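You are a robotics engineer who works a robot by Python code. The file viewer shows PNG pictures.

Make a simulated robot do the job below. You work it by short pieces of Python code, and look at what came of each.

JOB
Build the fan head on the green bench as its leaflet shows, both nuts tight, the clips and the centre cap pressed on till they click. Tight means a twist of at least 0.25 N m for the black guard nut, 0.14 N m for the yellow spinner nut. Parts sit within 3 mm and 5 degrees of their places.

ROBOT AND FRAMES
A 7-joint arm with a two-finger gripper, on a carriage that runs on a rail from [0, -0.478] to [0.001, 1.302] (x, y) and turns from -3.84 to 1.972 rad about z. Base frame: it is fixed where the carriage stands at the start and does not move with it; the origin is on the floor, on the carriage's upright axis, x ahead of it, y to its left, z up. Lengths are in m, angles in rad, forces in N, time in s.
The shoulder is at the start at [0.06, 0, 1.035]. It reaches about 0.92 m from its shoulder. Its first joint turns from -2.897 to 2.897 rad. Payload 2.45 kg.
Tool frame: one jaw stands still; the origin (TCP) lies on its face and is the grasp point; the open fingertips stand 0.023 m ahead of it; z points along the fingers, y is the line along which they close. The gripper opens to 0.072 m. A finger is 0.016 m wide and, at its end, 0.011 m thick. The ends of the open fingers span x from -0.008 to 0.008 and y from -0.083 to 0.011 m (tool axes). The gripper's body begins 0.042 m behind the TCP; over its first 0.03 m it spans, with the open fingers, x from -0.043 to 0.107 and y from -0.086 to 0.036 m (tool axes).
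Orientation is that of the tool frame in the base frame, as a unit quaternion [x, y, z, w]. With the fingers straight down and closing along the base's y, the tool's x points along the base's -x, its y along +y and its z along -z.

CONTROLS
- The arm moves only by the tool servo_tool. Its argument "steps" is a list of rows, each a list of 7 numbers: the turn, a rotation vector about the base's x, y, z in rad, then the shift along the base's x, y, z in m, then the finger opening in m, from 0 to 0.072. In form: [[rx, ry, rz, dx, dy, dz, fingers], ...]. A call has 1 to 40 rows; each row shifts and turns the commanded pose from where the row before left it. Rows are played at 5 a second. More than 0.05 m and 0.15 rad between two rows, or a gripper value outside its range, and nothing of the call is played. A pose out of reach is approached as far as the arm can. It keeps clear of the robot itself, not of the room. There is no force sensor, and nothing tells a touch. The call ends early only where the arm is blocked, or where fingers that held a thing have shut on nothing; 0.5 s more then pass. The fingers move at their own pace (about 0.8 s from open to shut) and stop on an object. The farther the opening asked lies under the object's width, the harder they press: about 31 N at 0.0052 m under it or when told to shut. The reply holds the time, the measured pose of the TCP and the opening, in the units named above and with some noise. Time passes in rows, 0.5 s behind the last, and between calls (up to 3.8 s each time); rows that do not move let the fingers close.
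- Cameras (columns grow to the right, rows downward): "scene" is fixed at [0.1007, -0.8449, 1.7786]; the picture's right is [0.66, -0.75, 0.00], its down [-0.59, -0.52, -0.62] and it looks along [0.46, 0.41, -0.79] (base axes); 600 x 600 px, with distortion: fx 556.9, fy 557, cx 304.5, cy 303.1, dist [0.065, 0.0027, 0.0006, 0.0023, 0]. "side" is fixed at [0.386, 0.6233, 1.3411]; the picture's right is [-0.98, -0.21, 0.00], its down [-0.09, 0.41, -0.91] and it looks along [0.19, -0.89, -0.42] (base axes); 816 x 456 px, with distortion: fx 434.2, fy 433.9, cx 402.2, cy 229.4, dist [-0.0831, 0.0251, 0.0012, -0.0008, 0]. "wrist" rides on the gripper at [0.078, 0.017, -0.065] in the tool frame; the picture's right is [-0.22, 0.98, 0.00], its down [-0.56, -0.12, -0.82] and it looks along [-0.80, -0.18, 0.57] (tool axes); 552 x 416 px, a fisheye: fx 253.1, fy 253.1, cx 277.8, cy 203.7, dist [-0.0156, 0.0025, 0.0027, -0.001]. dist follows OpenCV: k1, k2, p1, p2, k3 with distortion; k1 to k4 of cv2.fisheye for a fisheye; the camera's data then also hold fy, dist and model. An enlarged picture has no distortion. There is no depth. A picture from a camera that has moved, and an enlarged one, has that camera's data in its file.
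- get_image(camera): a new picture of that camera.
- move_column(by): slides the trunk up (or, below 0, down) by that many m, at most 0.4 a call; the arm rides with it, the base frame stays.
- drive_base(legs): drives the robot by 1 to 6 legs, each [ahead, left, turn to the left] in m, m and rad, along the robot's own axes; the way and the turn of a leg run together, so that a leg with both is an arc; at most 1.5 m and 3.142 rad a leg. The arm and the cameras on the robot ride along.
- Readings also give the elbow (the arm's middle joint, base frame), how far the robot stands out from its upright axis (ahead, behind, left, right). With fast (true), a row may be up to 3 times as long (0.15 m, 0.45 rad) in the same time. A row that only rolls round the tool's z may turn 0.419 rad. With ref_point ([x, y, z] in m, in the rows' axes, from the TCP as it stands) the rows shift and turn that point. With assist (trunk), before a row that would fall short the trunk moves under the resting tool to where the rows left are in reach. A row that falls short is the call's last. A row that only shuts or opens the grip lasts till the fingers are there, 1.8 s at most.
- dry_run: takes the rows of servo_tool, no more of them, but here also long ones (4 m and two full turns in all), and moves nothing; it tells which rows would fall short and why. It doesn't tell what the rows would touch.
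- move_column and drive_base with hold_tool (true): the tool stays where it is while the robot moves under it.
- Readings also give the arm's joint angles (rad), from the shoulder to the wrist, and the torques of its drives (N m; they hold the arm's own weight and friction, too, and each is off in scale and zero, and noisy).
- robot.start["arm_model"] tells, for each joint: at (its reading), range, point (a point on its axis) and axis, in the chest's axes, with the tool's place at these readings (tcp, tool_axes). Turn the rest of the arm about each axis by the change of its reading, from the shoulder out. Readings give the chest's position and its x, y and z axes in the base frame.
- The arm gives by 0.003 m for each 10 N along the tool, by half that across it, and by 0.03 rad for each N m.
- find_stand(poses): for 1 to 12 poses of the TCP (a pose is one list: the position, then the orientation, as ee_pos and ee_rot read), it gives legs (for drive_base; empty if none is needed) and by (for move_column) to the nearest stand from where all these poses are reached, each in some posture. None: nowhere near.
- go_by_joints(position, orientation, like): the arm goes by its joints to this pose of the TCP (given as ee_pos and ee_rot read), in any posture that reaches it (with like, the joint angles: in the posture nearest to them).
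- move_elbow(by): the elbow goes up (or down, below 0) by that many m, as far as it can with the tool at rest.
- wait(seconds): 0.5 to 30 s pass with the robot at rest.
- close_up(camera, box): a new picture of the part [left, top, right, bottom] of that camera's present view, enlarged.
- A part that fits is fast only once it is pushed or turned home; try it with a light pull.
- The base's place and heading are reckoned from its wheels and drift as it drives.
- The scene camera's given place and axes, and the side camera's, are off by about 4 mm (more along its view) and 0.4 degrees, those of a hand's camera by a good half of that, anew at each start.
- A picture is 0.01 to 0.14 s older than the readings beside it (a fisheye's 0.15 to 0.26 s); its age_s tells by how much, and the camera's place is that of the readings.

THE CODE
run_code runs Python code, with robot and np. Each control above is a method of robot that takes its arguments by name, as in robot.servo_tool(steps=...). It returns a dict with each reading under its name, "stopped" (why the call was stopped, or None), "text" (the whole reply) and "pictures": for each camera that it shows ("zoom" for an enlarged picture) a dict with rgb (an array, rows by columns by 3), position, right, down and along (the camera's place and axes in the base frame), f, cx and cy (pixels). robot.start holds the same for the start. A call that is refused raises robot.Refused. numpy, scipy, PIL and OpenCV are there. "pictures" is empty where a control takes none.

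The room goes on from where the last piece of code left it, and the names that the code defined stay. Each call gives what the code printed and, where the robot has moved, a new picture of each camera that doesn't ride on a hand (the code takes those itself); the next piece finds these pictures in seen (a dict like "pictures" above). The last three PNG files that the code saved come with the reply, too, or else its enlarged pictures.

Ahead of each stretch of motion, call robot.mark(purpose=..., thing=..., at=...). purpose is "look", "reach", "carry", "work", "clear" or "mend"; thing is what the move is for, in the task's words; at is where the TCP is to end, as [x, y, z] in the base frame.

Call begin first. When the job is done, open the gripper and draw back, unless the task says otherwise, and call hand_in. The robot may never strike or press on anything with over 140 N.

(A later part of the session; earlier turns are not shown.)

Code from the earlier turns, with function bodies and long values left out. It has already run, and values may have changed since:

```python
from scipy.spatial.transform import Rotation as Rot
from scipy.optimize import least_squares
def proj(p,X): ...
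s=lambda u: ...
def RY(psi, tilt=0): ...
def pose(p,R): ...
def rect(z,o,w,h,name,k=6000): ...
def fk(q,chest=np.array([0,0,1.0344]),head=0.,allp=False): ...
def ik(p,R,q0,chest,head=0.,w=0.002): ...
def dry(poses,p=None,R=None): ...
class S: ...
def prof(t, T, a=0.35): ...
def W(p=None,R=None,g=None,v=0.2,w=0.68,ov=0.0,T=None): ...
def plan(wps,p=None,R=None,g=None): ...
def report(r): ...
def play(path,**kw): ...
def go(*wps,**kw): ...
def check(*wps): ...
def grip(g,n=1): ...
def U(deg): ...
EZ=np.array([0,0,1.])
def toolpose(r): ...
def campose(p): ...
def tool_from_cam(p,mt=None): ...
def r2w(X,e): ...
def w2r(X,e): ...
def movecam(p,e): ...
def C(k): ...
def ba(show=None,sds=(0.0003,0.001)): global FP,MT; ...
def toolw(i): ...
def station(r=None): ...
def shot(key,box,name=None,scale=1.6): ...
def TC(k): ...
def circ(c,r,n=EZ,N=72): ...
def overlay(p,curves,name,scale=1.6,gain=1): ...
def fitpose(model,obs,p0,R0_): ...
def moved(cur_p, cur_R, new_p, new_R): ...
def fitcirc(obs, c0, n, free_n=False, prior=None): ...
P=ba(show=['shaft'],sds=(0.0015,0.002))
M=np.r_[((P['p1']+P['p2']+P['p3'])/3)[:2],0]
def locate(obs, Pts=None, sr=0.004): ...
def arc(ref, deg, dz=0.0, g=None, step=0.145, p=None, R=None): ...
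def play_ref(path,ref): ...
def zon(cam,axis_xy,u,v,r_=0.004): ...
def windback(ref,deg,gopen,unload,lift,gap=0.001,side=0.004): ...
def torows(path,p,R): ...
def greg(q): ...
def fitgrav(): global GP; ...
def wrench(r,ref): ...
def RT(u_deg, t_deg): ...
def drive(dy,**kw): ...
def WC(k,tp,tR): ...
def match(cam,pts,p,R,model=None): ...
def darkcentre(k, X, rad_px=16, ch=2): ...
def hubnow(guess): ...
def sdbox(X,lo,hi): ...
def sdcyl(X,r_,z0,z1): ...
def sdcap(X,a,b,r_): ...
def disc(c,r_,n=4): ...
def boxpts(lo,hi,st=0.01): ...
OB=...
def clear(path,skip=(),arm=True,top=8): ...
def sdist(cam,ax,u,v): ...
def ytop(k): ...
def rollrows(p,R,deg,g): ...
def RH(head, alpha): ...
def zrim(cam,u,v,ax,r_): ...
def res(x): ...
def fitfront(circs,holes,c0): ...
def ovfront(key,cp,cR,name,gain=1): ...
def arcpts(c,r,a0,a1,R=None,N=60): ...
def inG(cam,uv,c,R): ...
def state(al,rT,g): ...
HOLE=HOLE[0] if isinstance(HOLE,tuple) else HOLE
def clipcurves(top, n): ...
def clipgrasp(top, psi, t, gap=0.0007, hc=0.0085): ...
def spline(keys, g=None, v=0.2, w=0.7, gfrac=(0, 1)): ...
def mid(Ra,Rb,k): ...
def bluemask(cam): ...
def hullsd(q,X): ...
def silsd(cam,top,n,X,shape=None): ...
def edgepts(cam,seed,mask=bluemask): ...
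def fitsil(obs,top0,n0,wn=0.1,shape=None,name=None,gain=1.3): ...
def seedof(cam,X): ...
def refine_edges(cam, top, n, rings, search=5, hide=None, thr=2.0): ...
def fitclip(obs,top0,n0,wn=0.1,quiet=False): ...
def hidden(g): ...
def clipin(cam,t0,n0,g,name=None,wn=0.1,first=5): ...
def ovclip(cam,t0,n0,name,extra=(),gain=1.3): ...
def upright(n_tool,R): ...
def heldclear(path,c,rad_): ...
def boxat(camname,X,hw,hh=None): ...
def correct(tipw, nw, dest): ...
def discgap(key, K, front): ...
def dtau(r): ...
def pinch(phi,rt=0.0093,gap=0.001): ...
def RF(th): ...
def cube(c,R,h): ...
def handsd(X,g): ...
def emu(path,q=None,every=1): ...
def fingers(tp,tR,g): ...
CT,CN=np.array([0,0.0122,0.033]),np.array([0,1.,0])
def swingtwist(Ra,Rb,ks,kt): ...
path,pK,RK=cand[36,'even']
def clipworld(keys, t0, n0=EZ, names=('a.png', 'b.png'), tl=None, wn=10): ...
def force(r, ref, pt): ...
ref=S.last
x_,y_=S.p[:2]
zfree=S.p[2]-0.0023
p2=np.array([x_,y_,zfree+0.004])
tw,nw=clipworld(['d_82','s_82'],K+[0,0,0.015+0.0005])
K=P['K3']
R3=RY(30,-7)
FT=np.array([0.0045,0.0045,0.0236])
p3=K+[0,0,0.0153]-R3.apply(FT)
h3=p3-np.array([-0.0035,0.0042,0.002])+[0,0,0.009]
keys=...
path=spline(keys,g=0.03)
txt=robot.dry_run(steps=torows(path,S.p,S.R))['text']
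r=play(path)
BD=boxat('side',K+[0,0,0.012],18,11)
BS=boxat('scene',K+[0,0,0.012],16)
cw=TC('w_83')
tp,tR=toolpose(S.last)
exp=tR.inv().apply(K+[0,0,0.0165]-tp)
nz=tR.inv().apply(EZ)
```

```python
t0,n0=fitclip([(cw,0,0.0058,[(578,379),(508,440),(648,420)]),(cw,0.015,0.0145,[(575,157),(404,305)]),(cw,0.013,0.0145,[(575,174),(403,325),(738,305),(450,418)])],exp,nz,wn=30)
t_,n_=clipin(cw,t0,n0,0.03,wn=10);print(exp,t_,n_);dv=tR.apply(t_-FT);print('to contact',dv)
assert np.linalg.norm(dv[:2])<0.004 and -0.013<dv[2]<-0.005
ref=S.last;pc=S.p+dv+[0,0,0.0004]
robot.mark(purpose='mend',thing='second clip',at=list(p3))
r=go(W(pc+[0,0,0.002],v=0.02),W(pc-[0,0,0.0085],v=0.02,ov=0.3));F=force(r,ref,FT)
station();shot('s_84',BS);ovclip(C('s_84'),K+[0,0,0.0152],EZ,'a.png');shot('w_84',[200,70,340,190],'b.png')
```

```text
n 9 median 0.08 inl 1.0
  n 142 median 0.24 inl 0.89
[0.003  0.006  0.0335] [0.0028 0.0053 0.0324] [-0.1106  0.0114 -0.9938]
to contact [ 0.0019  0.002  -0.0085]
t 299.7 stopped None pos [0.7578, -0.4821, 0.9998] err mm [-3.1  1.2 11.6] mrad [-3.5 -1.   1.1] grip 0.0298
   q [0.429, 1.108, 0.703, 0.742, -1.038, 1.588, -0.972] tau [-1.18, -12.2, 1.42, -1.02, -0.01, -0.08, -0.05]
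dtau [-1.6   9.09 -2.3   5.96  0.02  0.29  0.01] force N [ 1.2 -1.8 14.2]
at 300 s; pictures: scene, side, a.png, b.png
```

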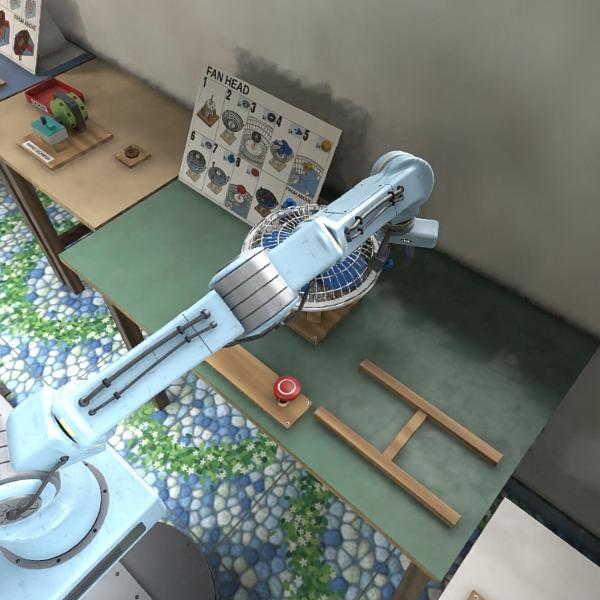

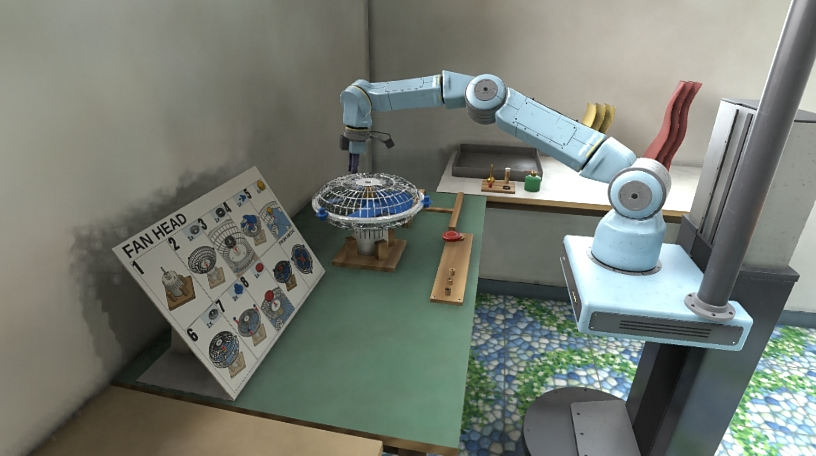

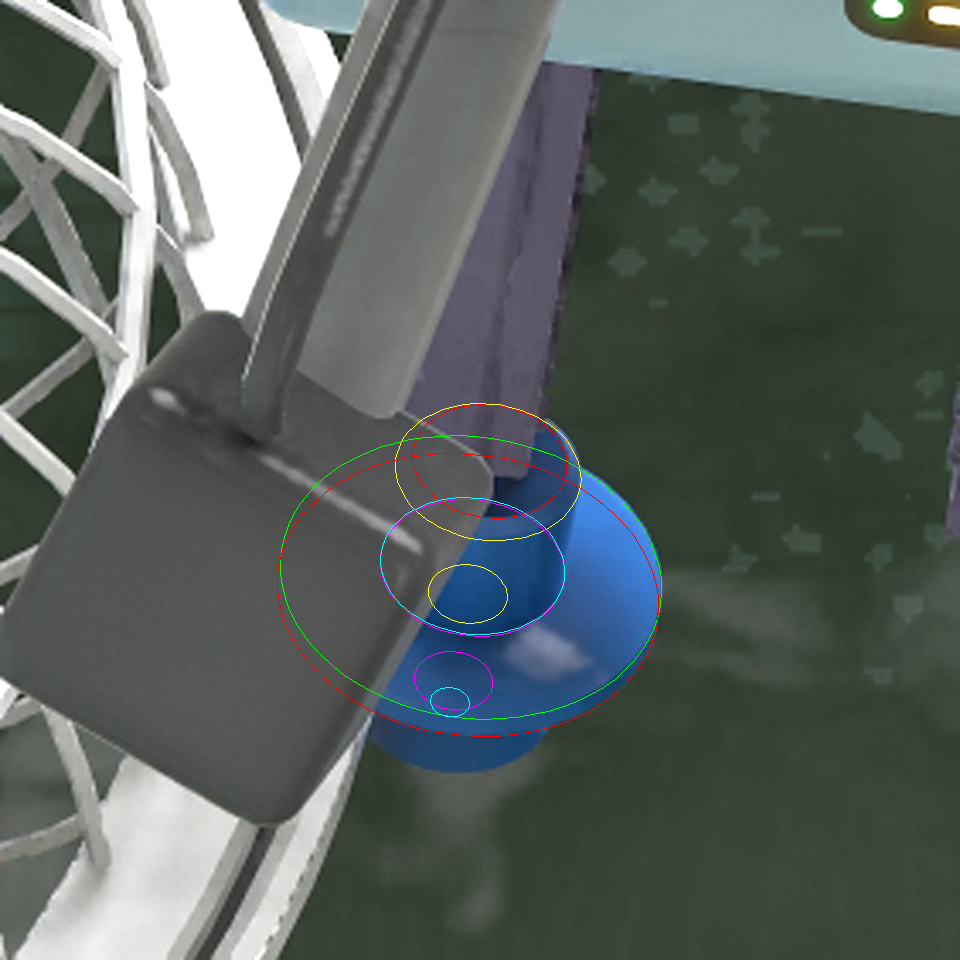

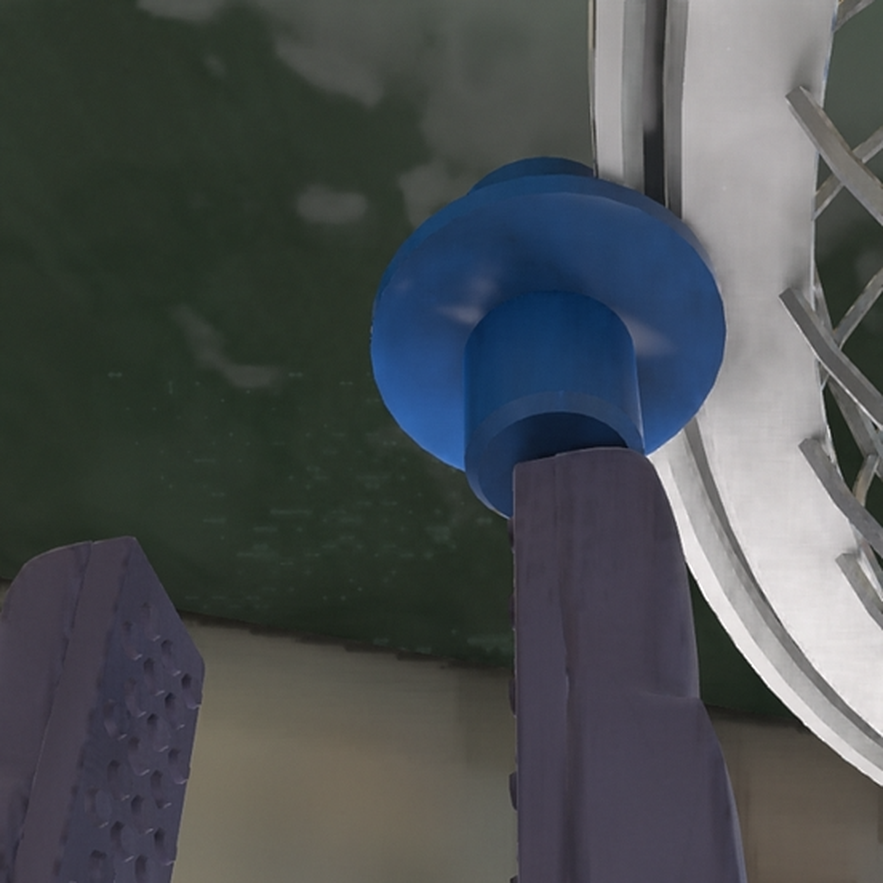

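```python
BCd=boxat('side',P['cap']-[0.004,0,0.008],22,13);BCs=boxat('scene',P['cap']-[0,0,0.008],24)
shot('d_cap',BCd,'a.png');shot('s_cap',BCs,'b.png');shot('d_leaf8',[255,255,320,325],'c.png')
```

```text
at 300 s; pictures: a.png, b.png, c.png
```

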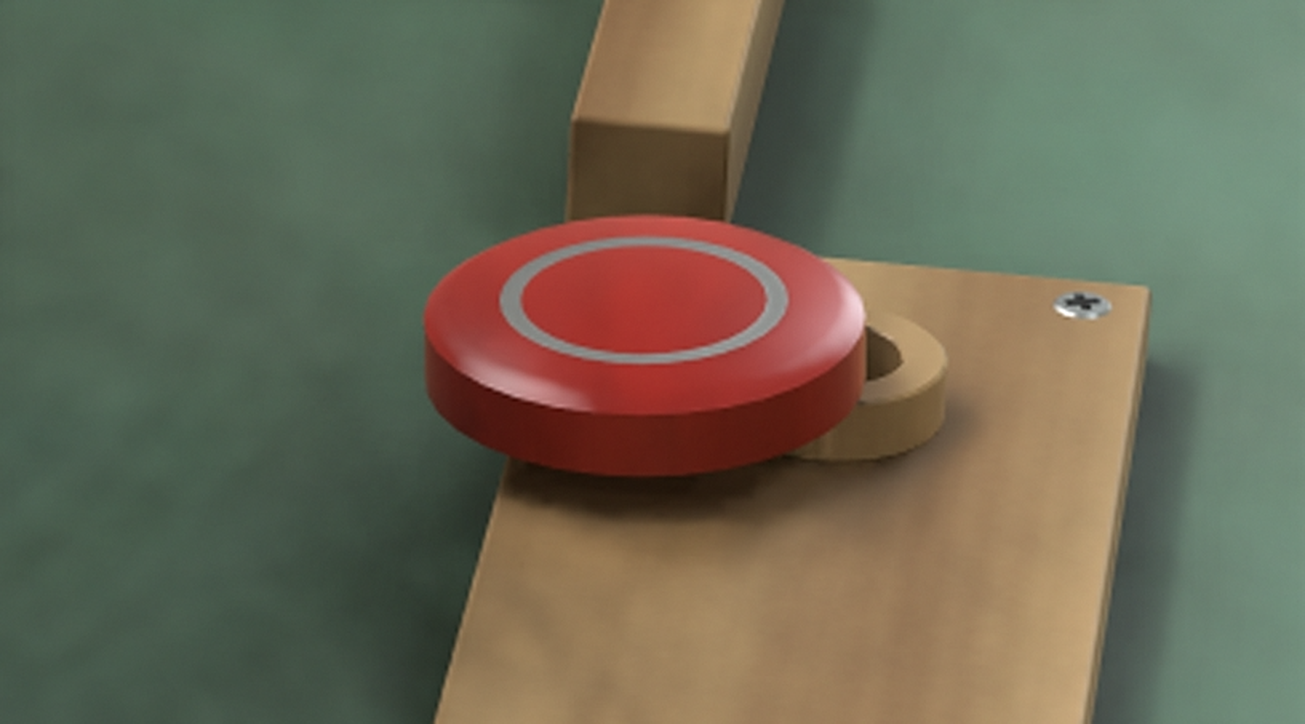

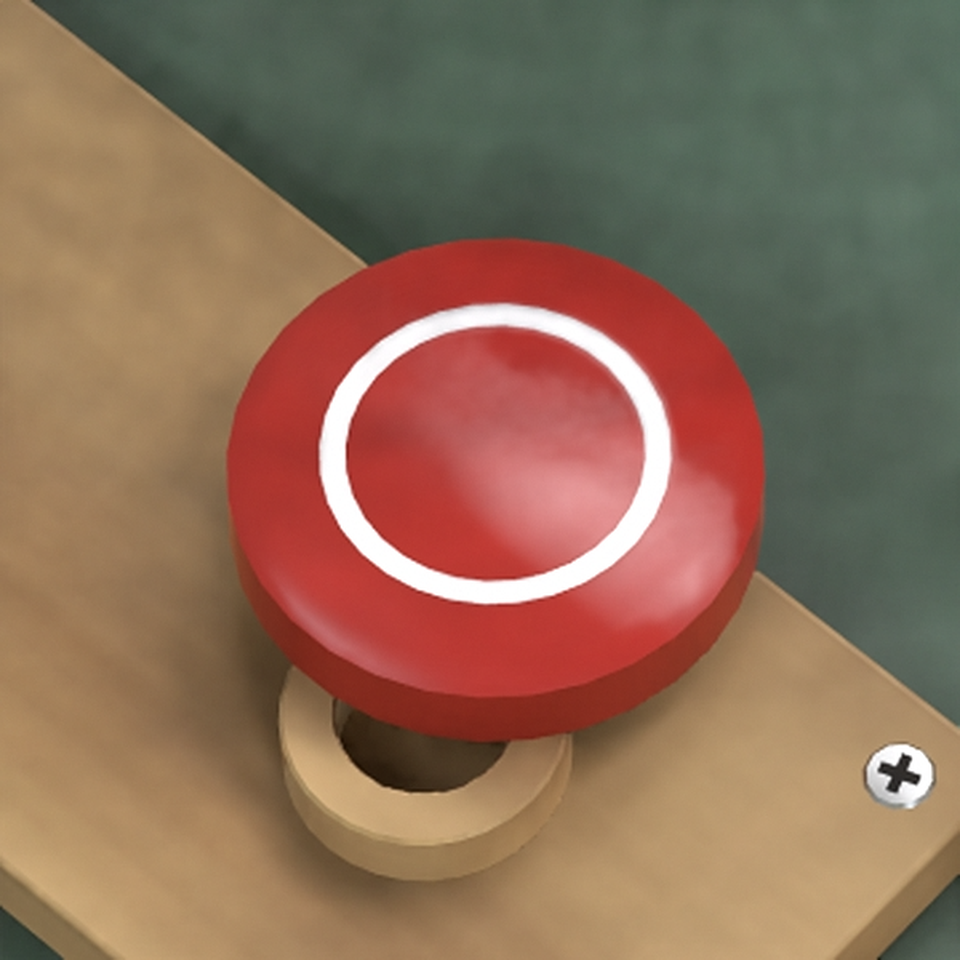

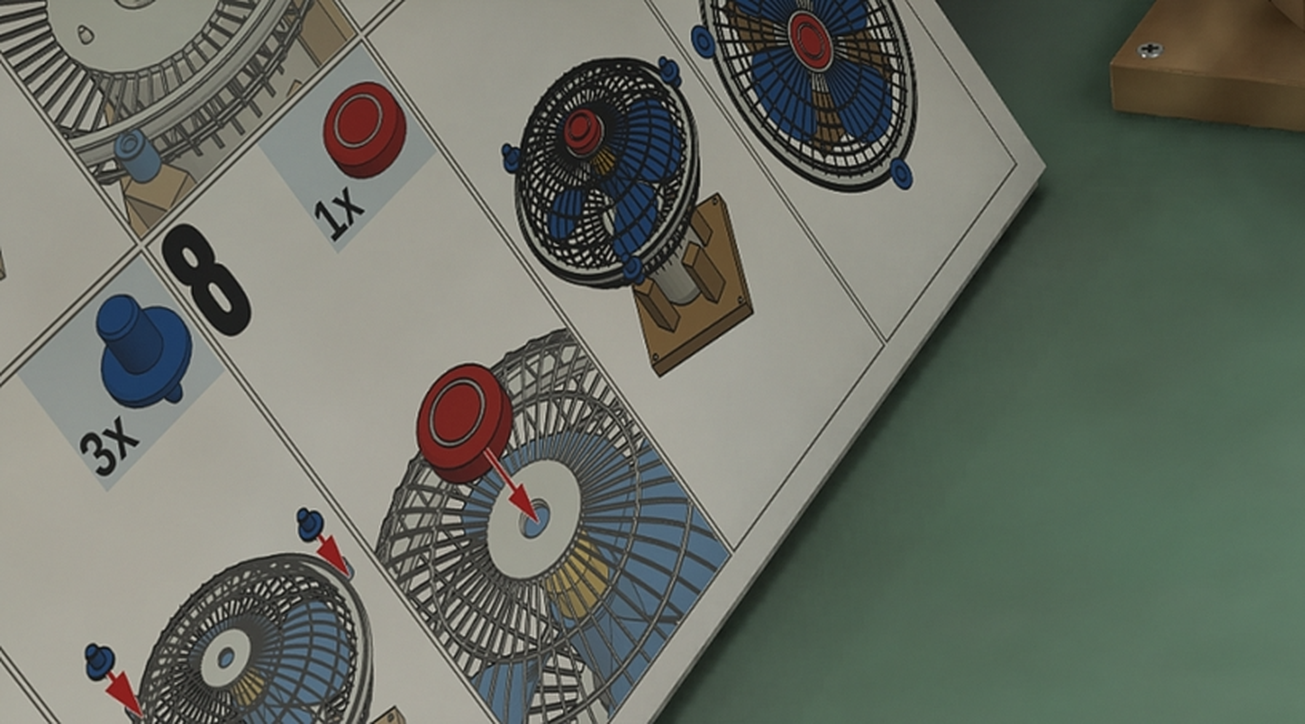

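```python
cs,cd=C('s_cap'),C('d_cap')
def cres(cam,c,rad_,n,pts):
    q=proj(cam,circ(c,rad_,n,N=360));uv=s(np.array(pts,float));j=np.argmin(np.linalg.norm(((q[:-1]+q[1:])/2)[None]-uv[:,None],axis=2),axis=1);t=q[j+1]-q[j];e=uv-q[j];return list((t[:,0]*e[:,1]-t[:,1]*e[:,0])/np.linalg.norm(t,axis=1))
def res(x):
    c=x[:3];n=Rot.from_rotvec([x[3],x[4],0]).apply(EZ);rw,ri,R_,h1,h2=x[5:]
    return cres(cs,c,rw,n,[(319,455),(671,450),(495,303),(495,604)])+cres(cd,c,rw,n,[(499,300),(789,300),(644,236),(644,364)])+cres(cs,c,ri,n,[(346,453),(644,451),(495,326),(495,579)])+cres(cd,c,ri,n,[(521,300),(767,300)])+cres(cs,c-h1*n,R_,n,[(227,470),(765,465),(497,238),(497,697)])+cres(cd,c-h1*n,R_,n,[(424,320),(865,320),(644,415)])+cres(cs,c-h2*n,R_,n,[(497,741)])+cres(cd,c-h2*n,R_,n,[(644,476)])
o=least_squares(res,np.r_[P['cap'],0,0,0.017,0.0145,0.026,0.002,0.01],x_scale=0.001);print(o.x,np.round(o.fun,1))
CAP=o.x[:3].copy();CAPR=[(0,o.x[5],-2),(0,o.x[6],-2),(o.x[8],o.x[7],-2),(o.x[9],o.x[7],0.3)]
def res2(x): return cres(cs,x[:3],x[3],EZ,[(278,720),(425,845),(569,745)])+cres(cd,x[:3],x[3],EZ,[(947,362),(870,412),(890,316)])
o=least_squares(res2,[0.455,-0.48,0.814,0.014],x_scale=0.001);print('ring',o.x,np.round(o.fun,1),np.degrees(np.arctan2(*(o.x[:2]-CAP[:2])[::-1])))
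OB['ring']=circ(o.x[:3],o.x[3],N=40)
```

```text
[ 0.4766 -0.4633  0.8254 -0.0238  0.055   0.017   0.0144  0.026   0.0021  0.0101] [-0.2 -0.5  0.   0.2  0.3  0.3 -0.1  0.1  0.1 -0.3 -0.1 -0.6  0.5  0.6 -0.5  0.3  0.   0.1 -0.1  0.1 -0.1  0.1 -0. ]
ring [ 0.4554 -0.4732  0.8151  0.0143] [-0.8 -0.5 -0.2  0.4  1.6  1.2] -154.9634359189955
at 300 s; pictures: none, as the robot has not moved
```

```python
CAPN=Rot.from_rotvec([-0.0238,0.055,0]).apply(EZ);Rc=Rot.from_rotvec([-0.0238,0.055,0])*RY(24,0)
GT=np.array([0,-0.029,0.0236-0.0085]);pcap=CAP-Rc.apply(GT);hc=pcap-np.array([-0.0045,0.0035,0.002])+0.02*CAPN
sv=(S.p.copy(),S.R,S.g)
pre=plan([W(pc+[0,0,0.004],v=0.03)]);S.p=pre[-1][0]
keys=[(pc+[0,0,0.022],S.R),(M+0.19*U(-88)+[0,0,1.025],mid(S.R,Rc,0.3)),(M+0.225*U(-135)+[0,0,0.985],mid(S.R,Rc,0.75)),(hc+0.035*CAPN,Rc),(hc,Rc)]
path=spline(keys,g=0.062,gfrac=(0.1,0.7));S.p,S.R,S.g=sv
txt=robot.dry_run(steps=torows(pre+path,S.p,S.R))['text'];print(len(path),txt);clear(path[1:]);assert txt.startswith('every row')
```

```text
15 every row is in reach
clearances mm: [(('cap', 'F'), 9, 13), (('cap', 'M'), 12, 13), (('clip3', 'F'), 23, 0), (('front', 'F'), 27, 0), (('strip', 'F'), 27, 13), (('strip', 'M'), 27, 13), (('ring', 'F'), 28, 13), (('ring', 'M'), 31, 13)] q end [ 0.67  0.77  0.61  2.11 -1.05  0.69  0.01]
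at 300 s; pictures: scene, side
```

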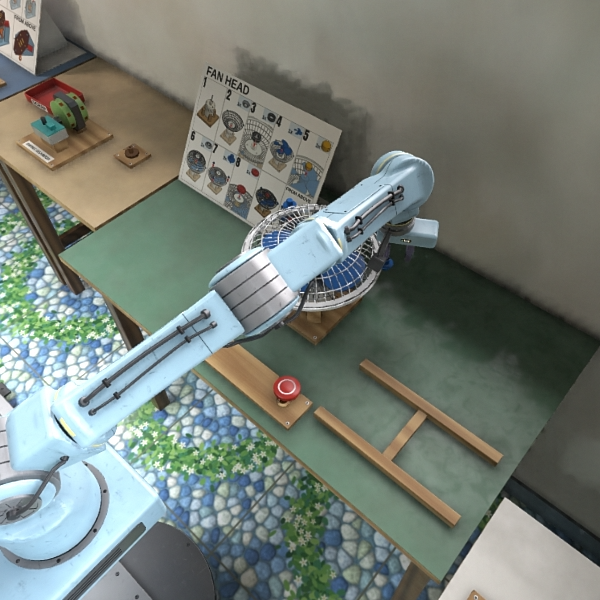

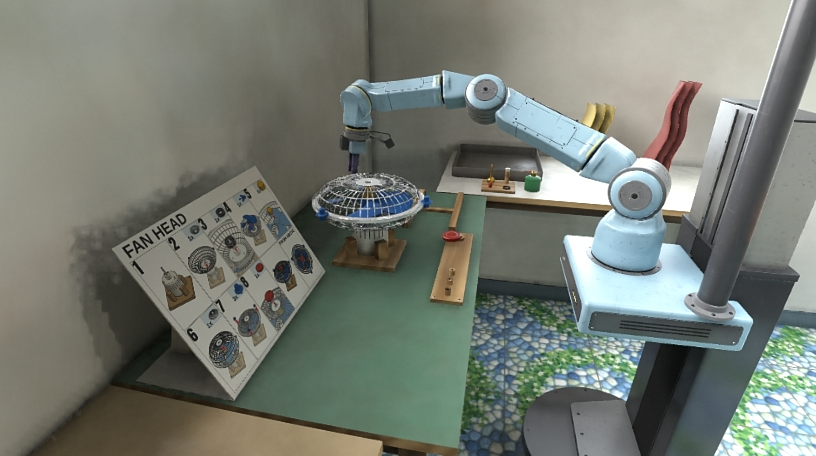

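```python
robot.mark(purpose='reach',thing='centre cap',at=list(pcap))
r=play(pre+path)
station();shot('s_85k',BS);ovclip(C('s_85k'),K+[0,0,0.0152],EZ,'c.png')
WB=[130,30,330,200];shot('w_85',WB);cw=TC('w_85');tp,tR=toolpose(S.last);shot('d_85',BCd,'b.png')
def ovcap(cam,t0,n0,name,extra=(),gain=1): overlay(cam,[circ(t0-h*n0,r_,n0) for h,r_,_ in CAPR]+list(extra),name,gain=gain)
def capfit(cams,t0,n0,g=None,wn=0.1,steps=(14,9,5,3,2),rings=None):
    for se in steps:
        obs=sum([refine_edges(c,t0,n0,rings or (CAPR if se<6 else CAPR[2:]),se,hidden(g) if g else None) for c in cams],[]);t0,n0=fitclip(obs,t0,n0,wn if se<6 else 50,quiet=se>2)
    return t0,n0
exp=tR.inv().apply(CAP-tp);nz=tR.inv().apply(CAPN);t_,n_=capfit([cw],exp,nz,0.062);print(exp,nz,'\n',t_,n_);ovcap(cw,t_,n_,'a.png')
```

```text
t 304.0 stopped None pos [0.4685, -0.437, 0.8602] err mm [-2.8  2.5  1.7] mrad [1.4 3.7 8.4] grip 0.062
   q [0.703, 0.778, 0.663, 2.128, -1.101, 0.724, 0.037] tau [-0.43, -14.51, 4.02, -3.69, -0.14, 0.0, -0.07]
  n 306 median 0.24 inl 1.0
[ 0.0013 -0.0274  0.0349] [ 0.0028  0.0022 -1.    ] 
 [ 0.0009 -0.0298  0.0354] [ 0.0042  0.     -1.    ]
at 304 s; pictures: scene, side, c.png, b.png, a.png
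```

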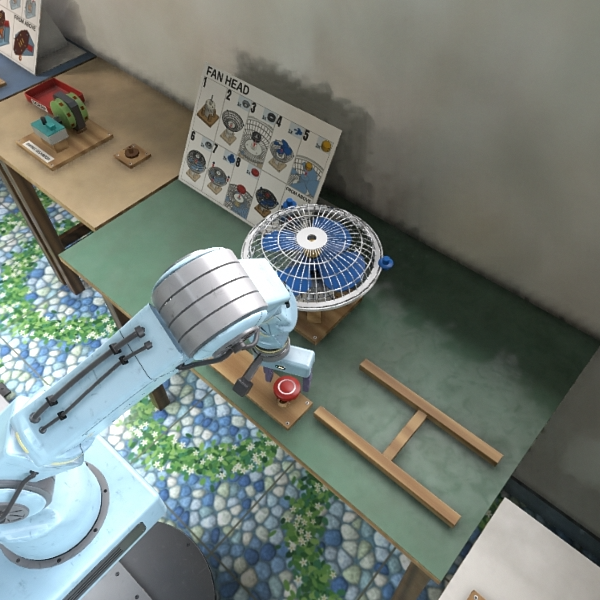

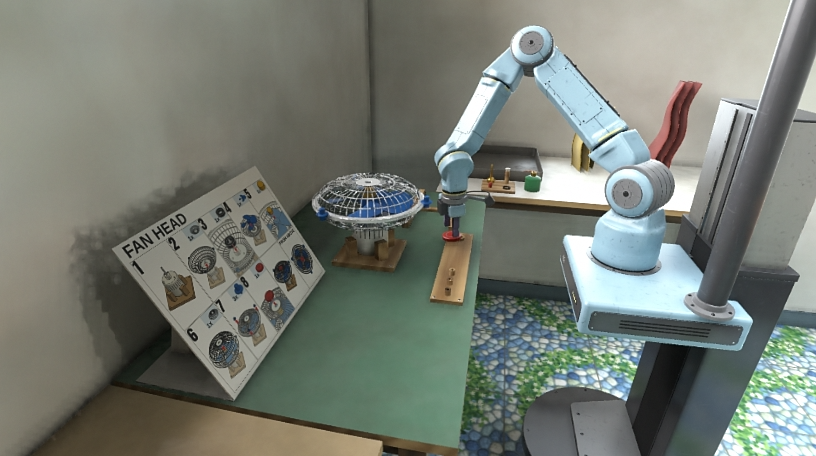

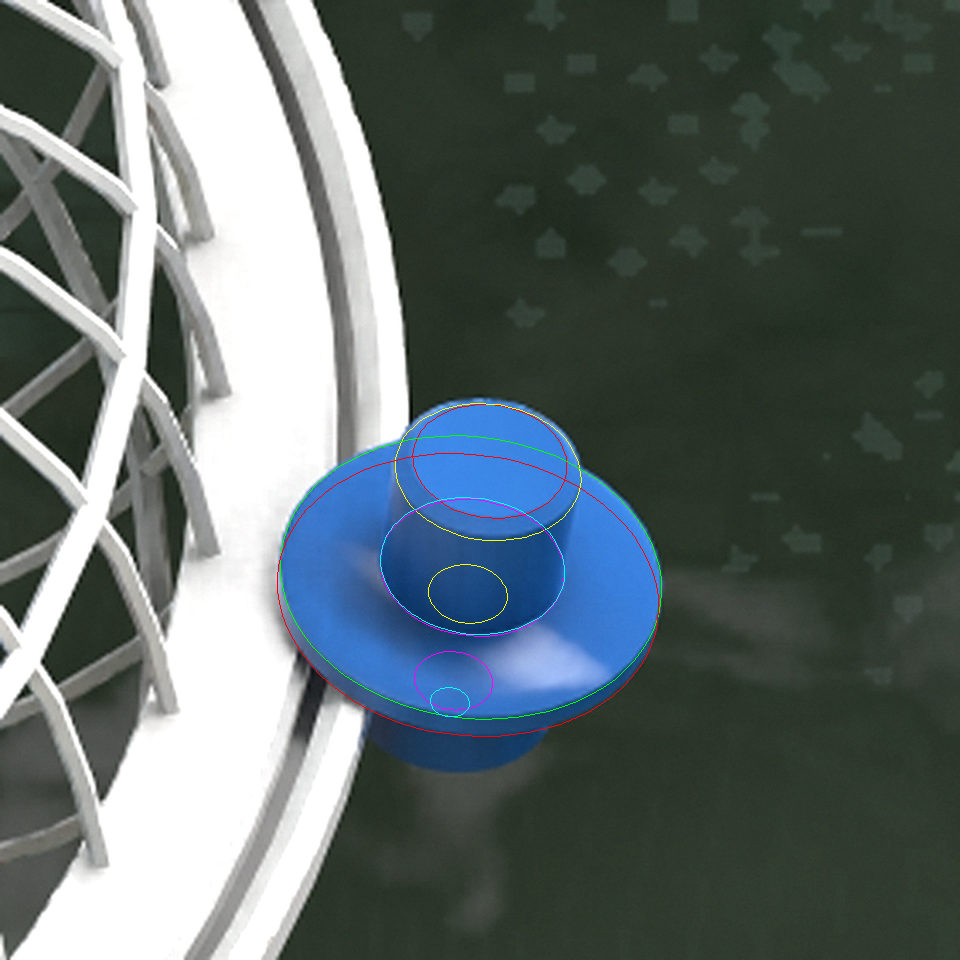

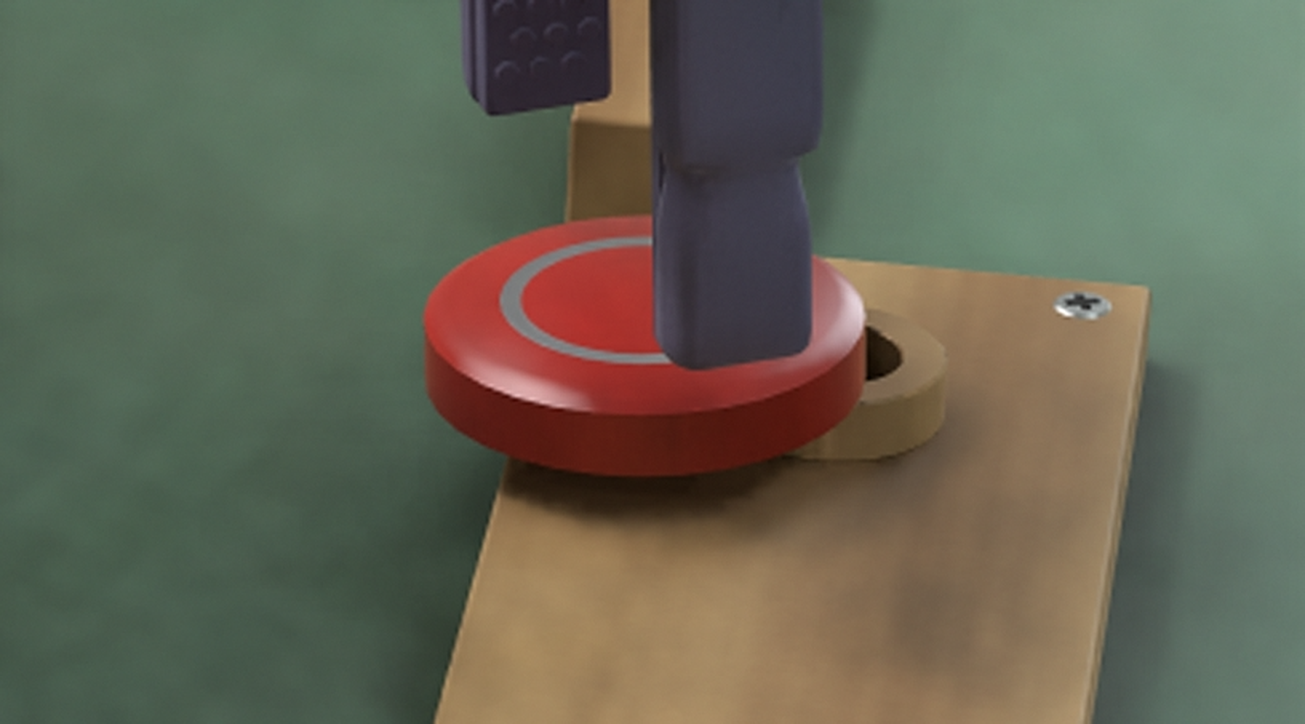

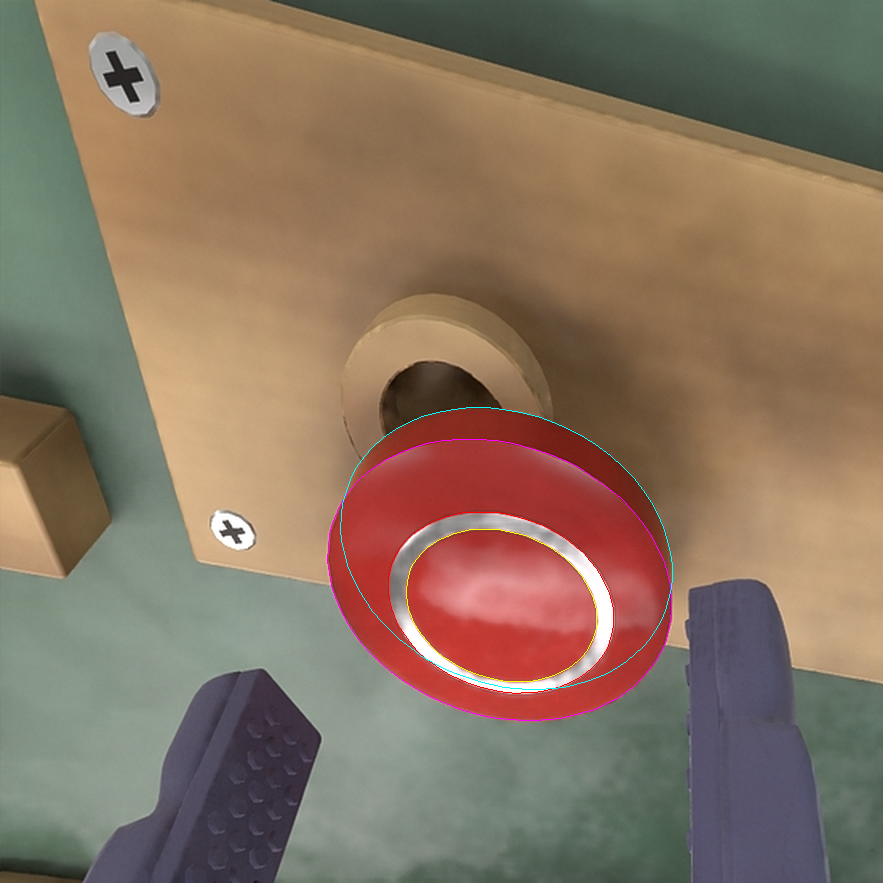

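```python
GT=np.array([0,-0.0275,0.0236-0.0082])
r=go(W(S.p+S.R.apply(t_-GT),g=0.058,v=0.04))
station();shot('w_86',WB);cw=TC('w_86');t_,n_=capfit([cw],GT,n_,0.058);print(t_,n_);ovcap(cw,t_,n_,'a.png');shot('d_86',BCd,'b.png')
```

```text
t 305.5 stopped None pos [0.4654, -0.439, 0.8406] err mm [-4.9  3.4  2. ] mrad [1.4 3.7 8.4] grip 0.0593
   q [0.679, 0.812, 0.616, 2.133, -1.14, 0.674, 0.089] tau [-0.49, -14.57, 3.49, -3.1, -0.18, -0.05, 0.01]
  n 292 median 0.24 inl 1.0
[-0.0007 -0.0275  0.0144] [ 0.0023 -0.0009 -1.    ]
at 306 s; pictures: scene, side, a.png, b.png
```

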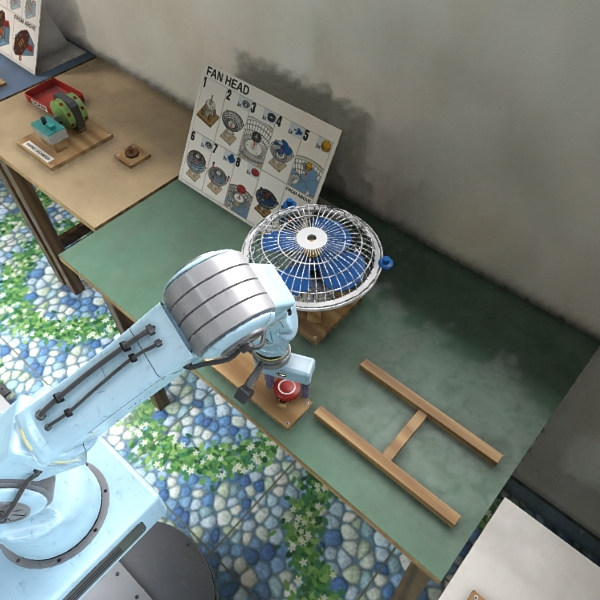

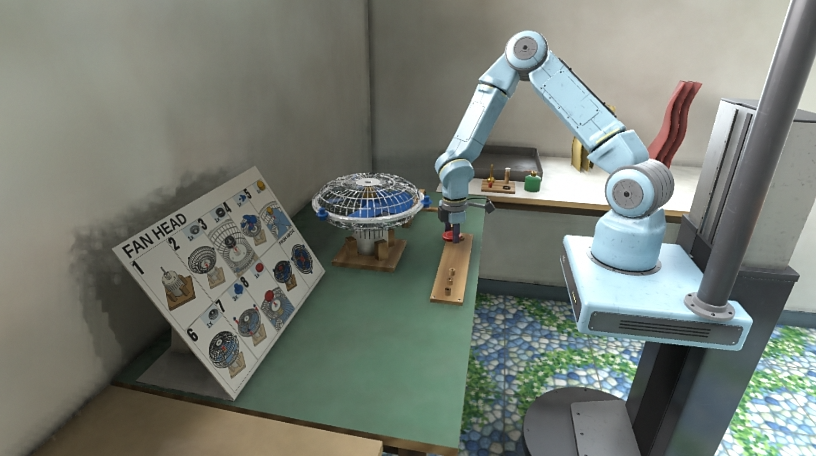

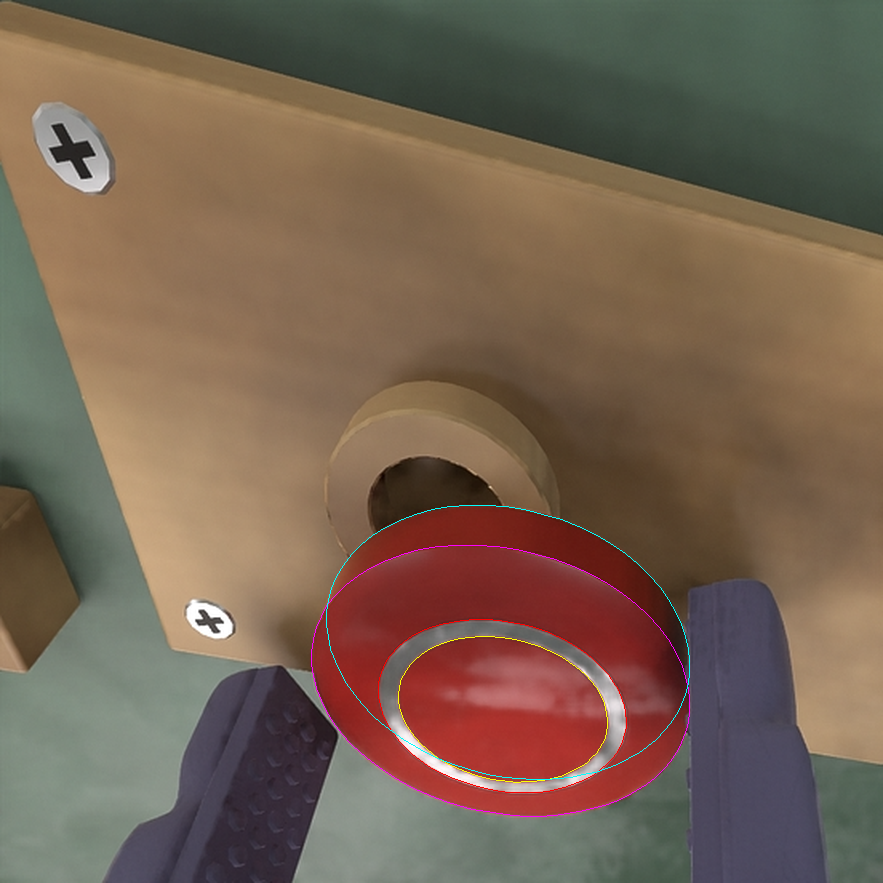

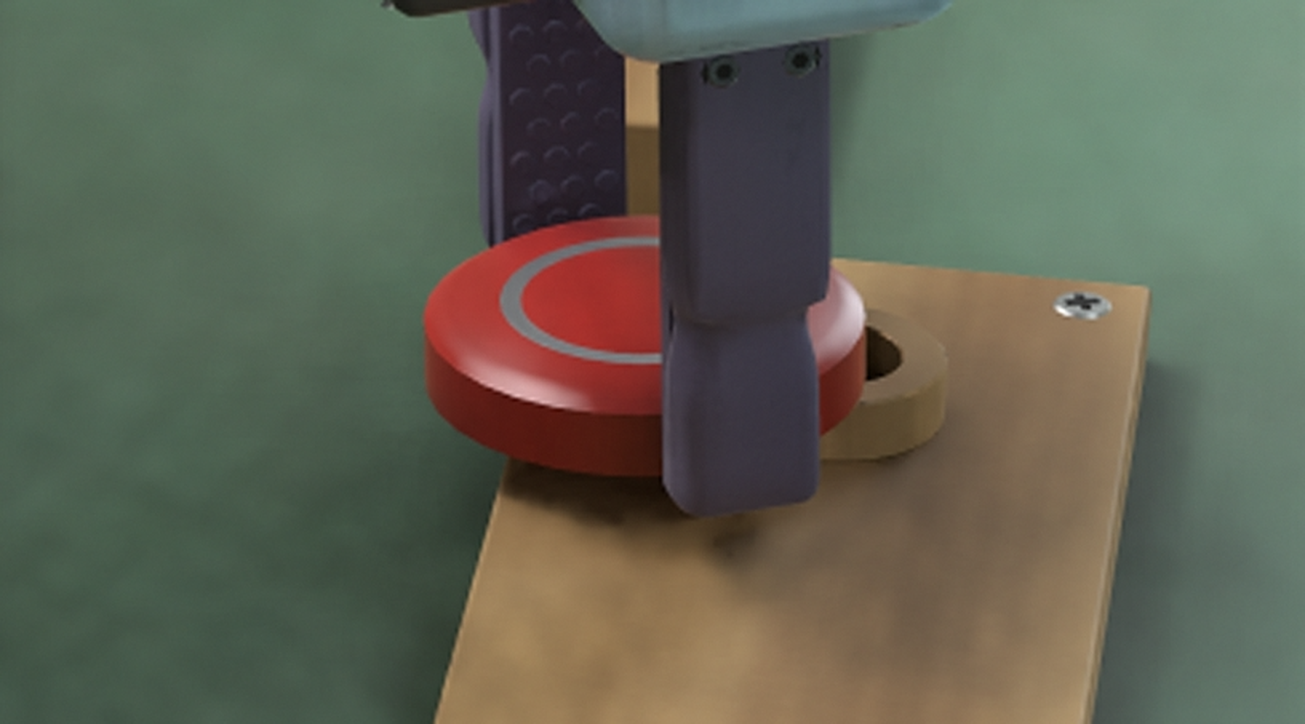

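```python
p_=S.p+S.R.apply([-0.0004,-0.0012,-0.0009])
r=play([(p_,S.R,0.055),(p_,S.R,0.055),(p_,S.R,0.04)])
station();shot('w_87',WB);cw=TC('w_87');CT,CN=capfit([cw],np.array([0,-0.0255,0.0153]),n_,0.0505);print(CT,CN);ovcap(cw,CT,CN,'a.png')
BHd=boxat('side',HOLE+[0,0,0.008],26,15);BHs=boxat('scene',HOLE+[0,0,0.008],28)
shot('d_87',BHd);shot('s_87',BHs)
H2,HN=capfit([C('d_87'),C('s_87')],HOLE,EZ,steps=(4,3,2),rings=[(0,0.030,-2),(0,0.0091,-2)],wn=5);print(HOLE,H2,HN)
for k_,nm in (('d_87','b.png'),('s_87','c.png')): overlay(C(k_),[circ(H2,0.03),circ(H2,0.0091)],nm)
```

```text
t 306.5 stopped None pos [0.4672, -0.4393, 0.8427] err mm [-4.   4.1  3.2] mrad [1.4 3.7 8.4] grip 0.0502
   q [0.681, 0.81, 0.618, 2.131, -1.136, 0.677, 0.082] tau [-0.28, -14.29, 3.8, -3.38, -0.11, 0.05, -0.07]
  n 275 median 0.24 inl 1.0
[-0.0007 -0.0255  0.015 ] [ 0.0021 -0.0109 -0.9999]
  n 253 median 0.35 inl 0.91
[ 0.6787 -0.3501  1.001 ] [ 0.6787 -0.3505  1.0009] [-0.0129 -0.0001  0.9999]
at 307 s; pictures: scene, side, a.png, b.png, c.png
```

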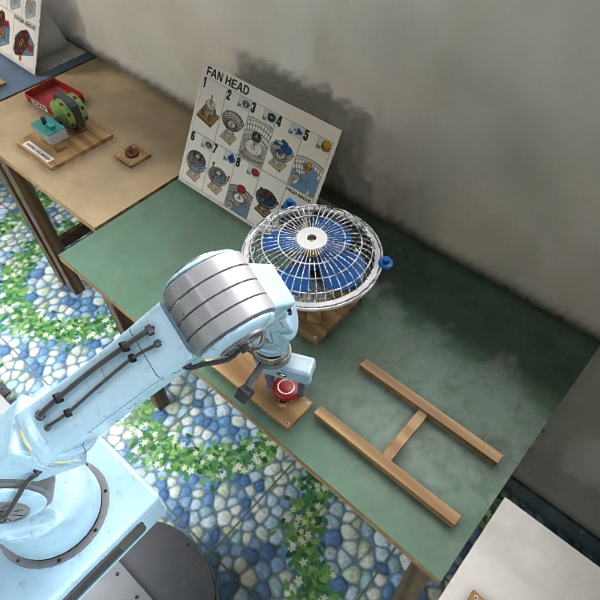

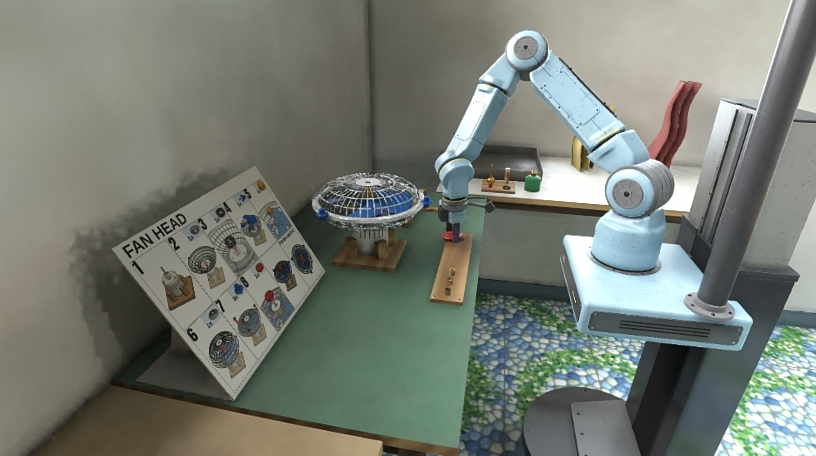

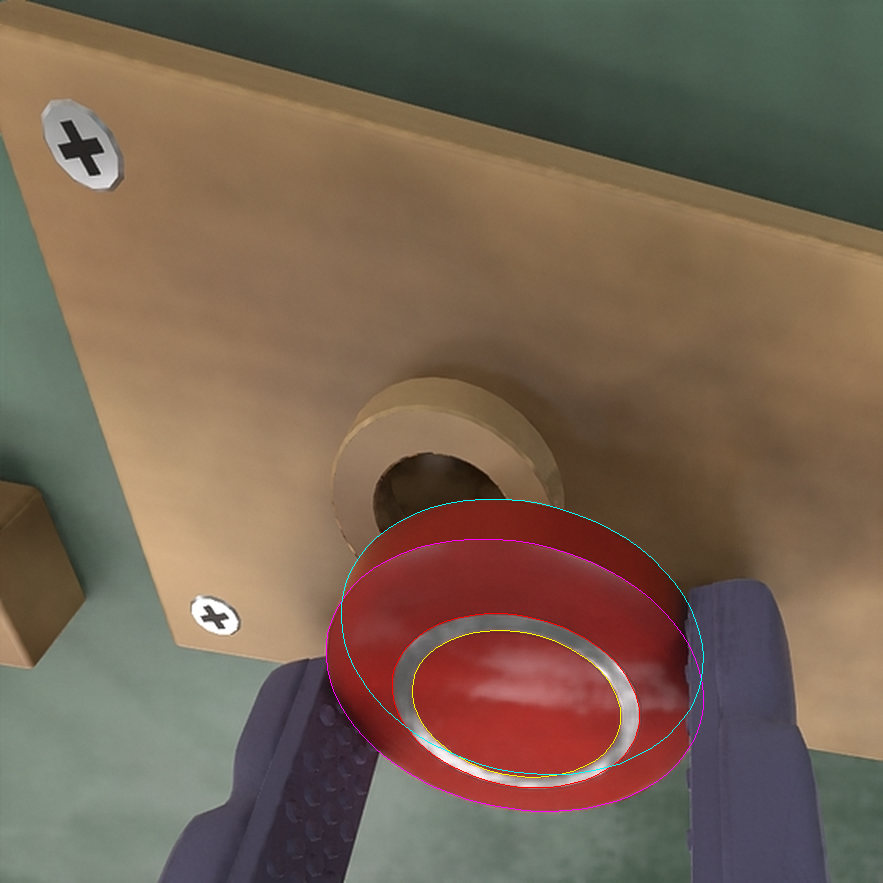

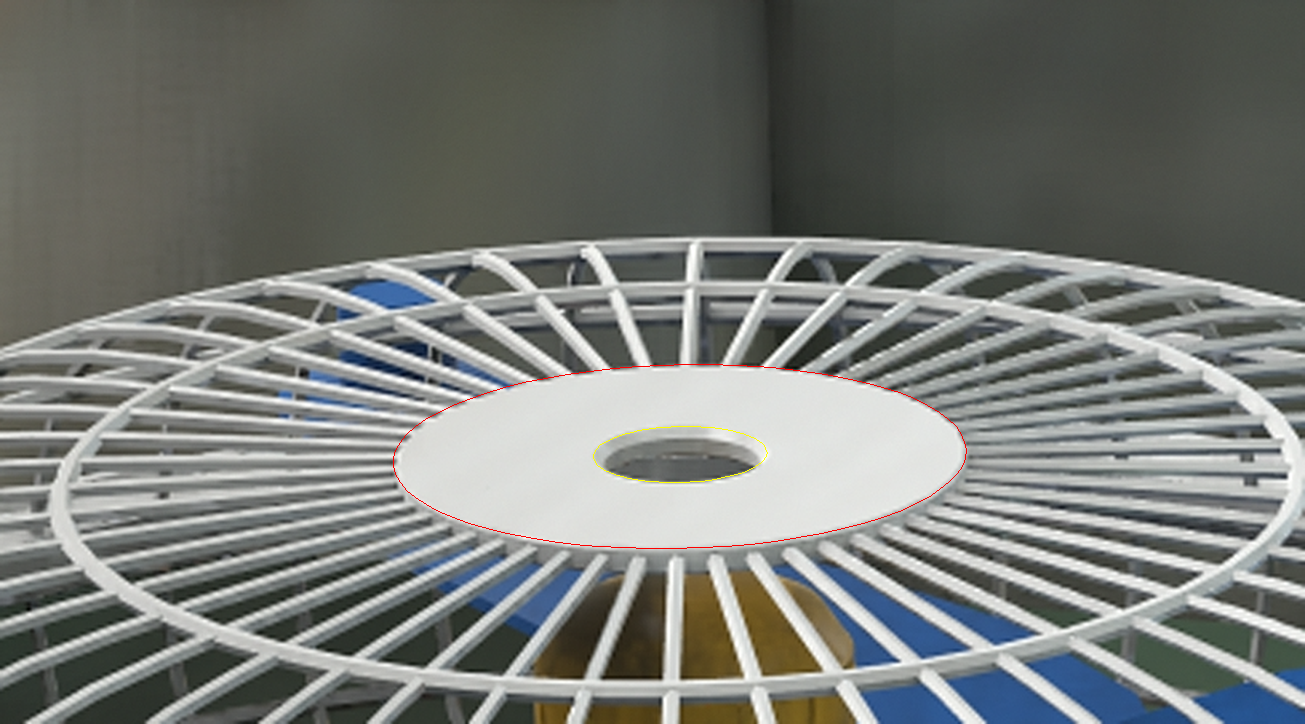

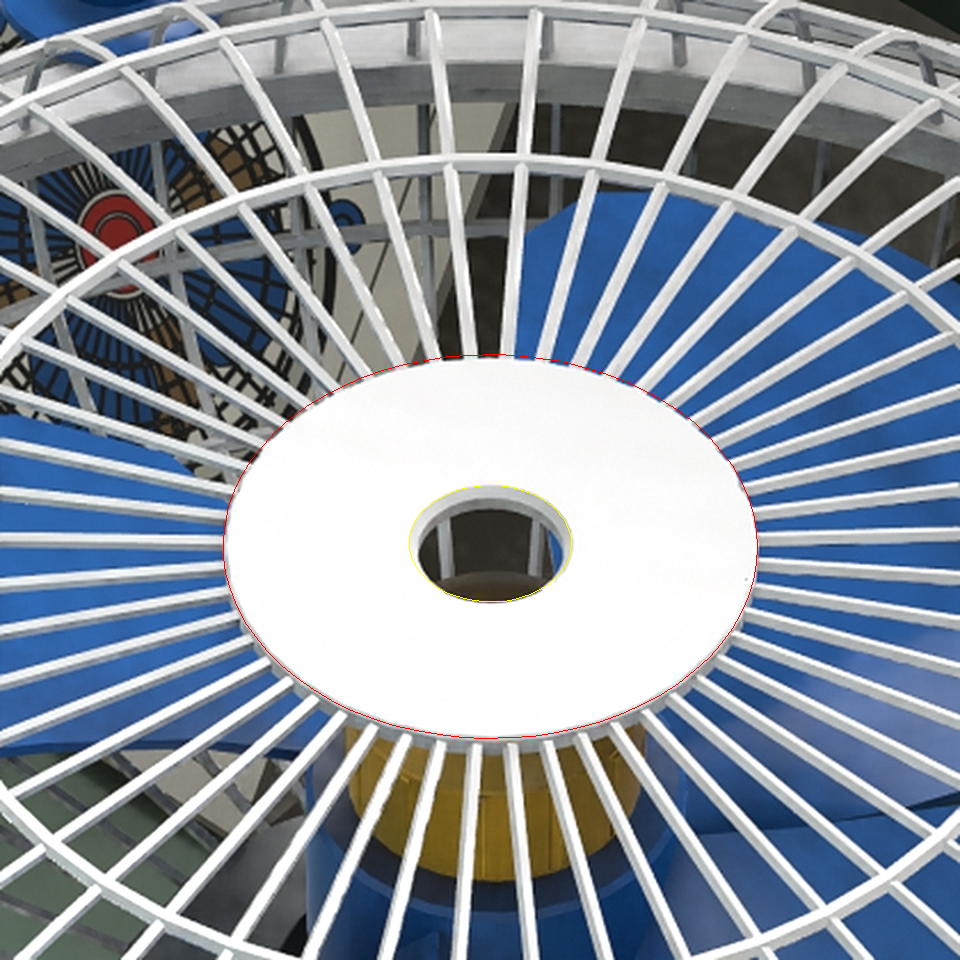

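```python
HOLE=H2;OB.pop('cap',None)
RK=upright(CN,RY(24,0));pK=HOLE+0.0101*EZ-RK.apply(CT);hK=pK-np.array([-0.0045,0.004,0.002])+[0,0,0.015]
keys=[(S.p+[0.001,0,0.04],S.R),(np.array([0.50,-0.425,1.01]),mid(S.R,RK,0.5)),(np.array([0.58,-0.38,1.066]),mid(S.R,RK,0.8)),(hK+[-0.003,-0.002,0.016],RK),(hK,RK)]
path=spline(keys);txt=robot.dry_run(steps=torows(path,S.p,S.R))['text'];print(len(path),txt)
clear(path);heldclear(path,CT-0.005*CN,0.026);assert txt.startswith('every row')
```

```text
14 every row is in reach
clearances mm: [(('ring', 'M'), 8, 0), (('strip', 'M'), 11, 0), (('strip', 'F'), 11, 0), (('front', 'F'), 14, 13), (('front', 'M'), 15, 13), (('ring', 'F'), 15, 0), (('bench', 'M'), 21, 0), (('bench', 'F'), 21, 0)] q end [ 0.37  0.84  0.78  1.25 -1.04  1.51 -0.44]
held: [(-13, 'ring', 0), (-10, 'strip', 0), (-6, 'front', 13), (-3, 'front', 12), (-1, 'bench', 0), (1, 'ring', 1), (5, 'spin', 13), (6, 'strip', 1), (7, 'spin', 12), (10, 'front', 11)]
at 307 s; pictures: scene, side
```

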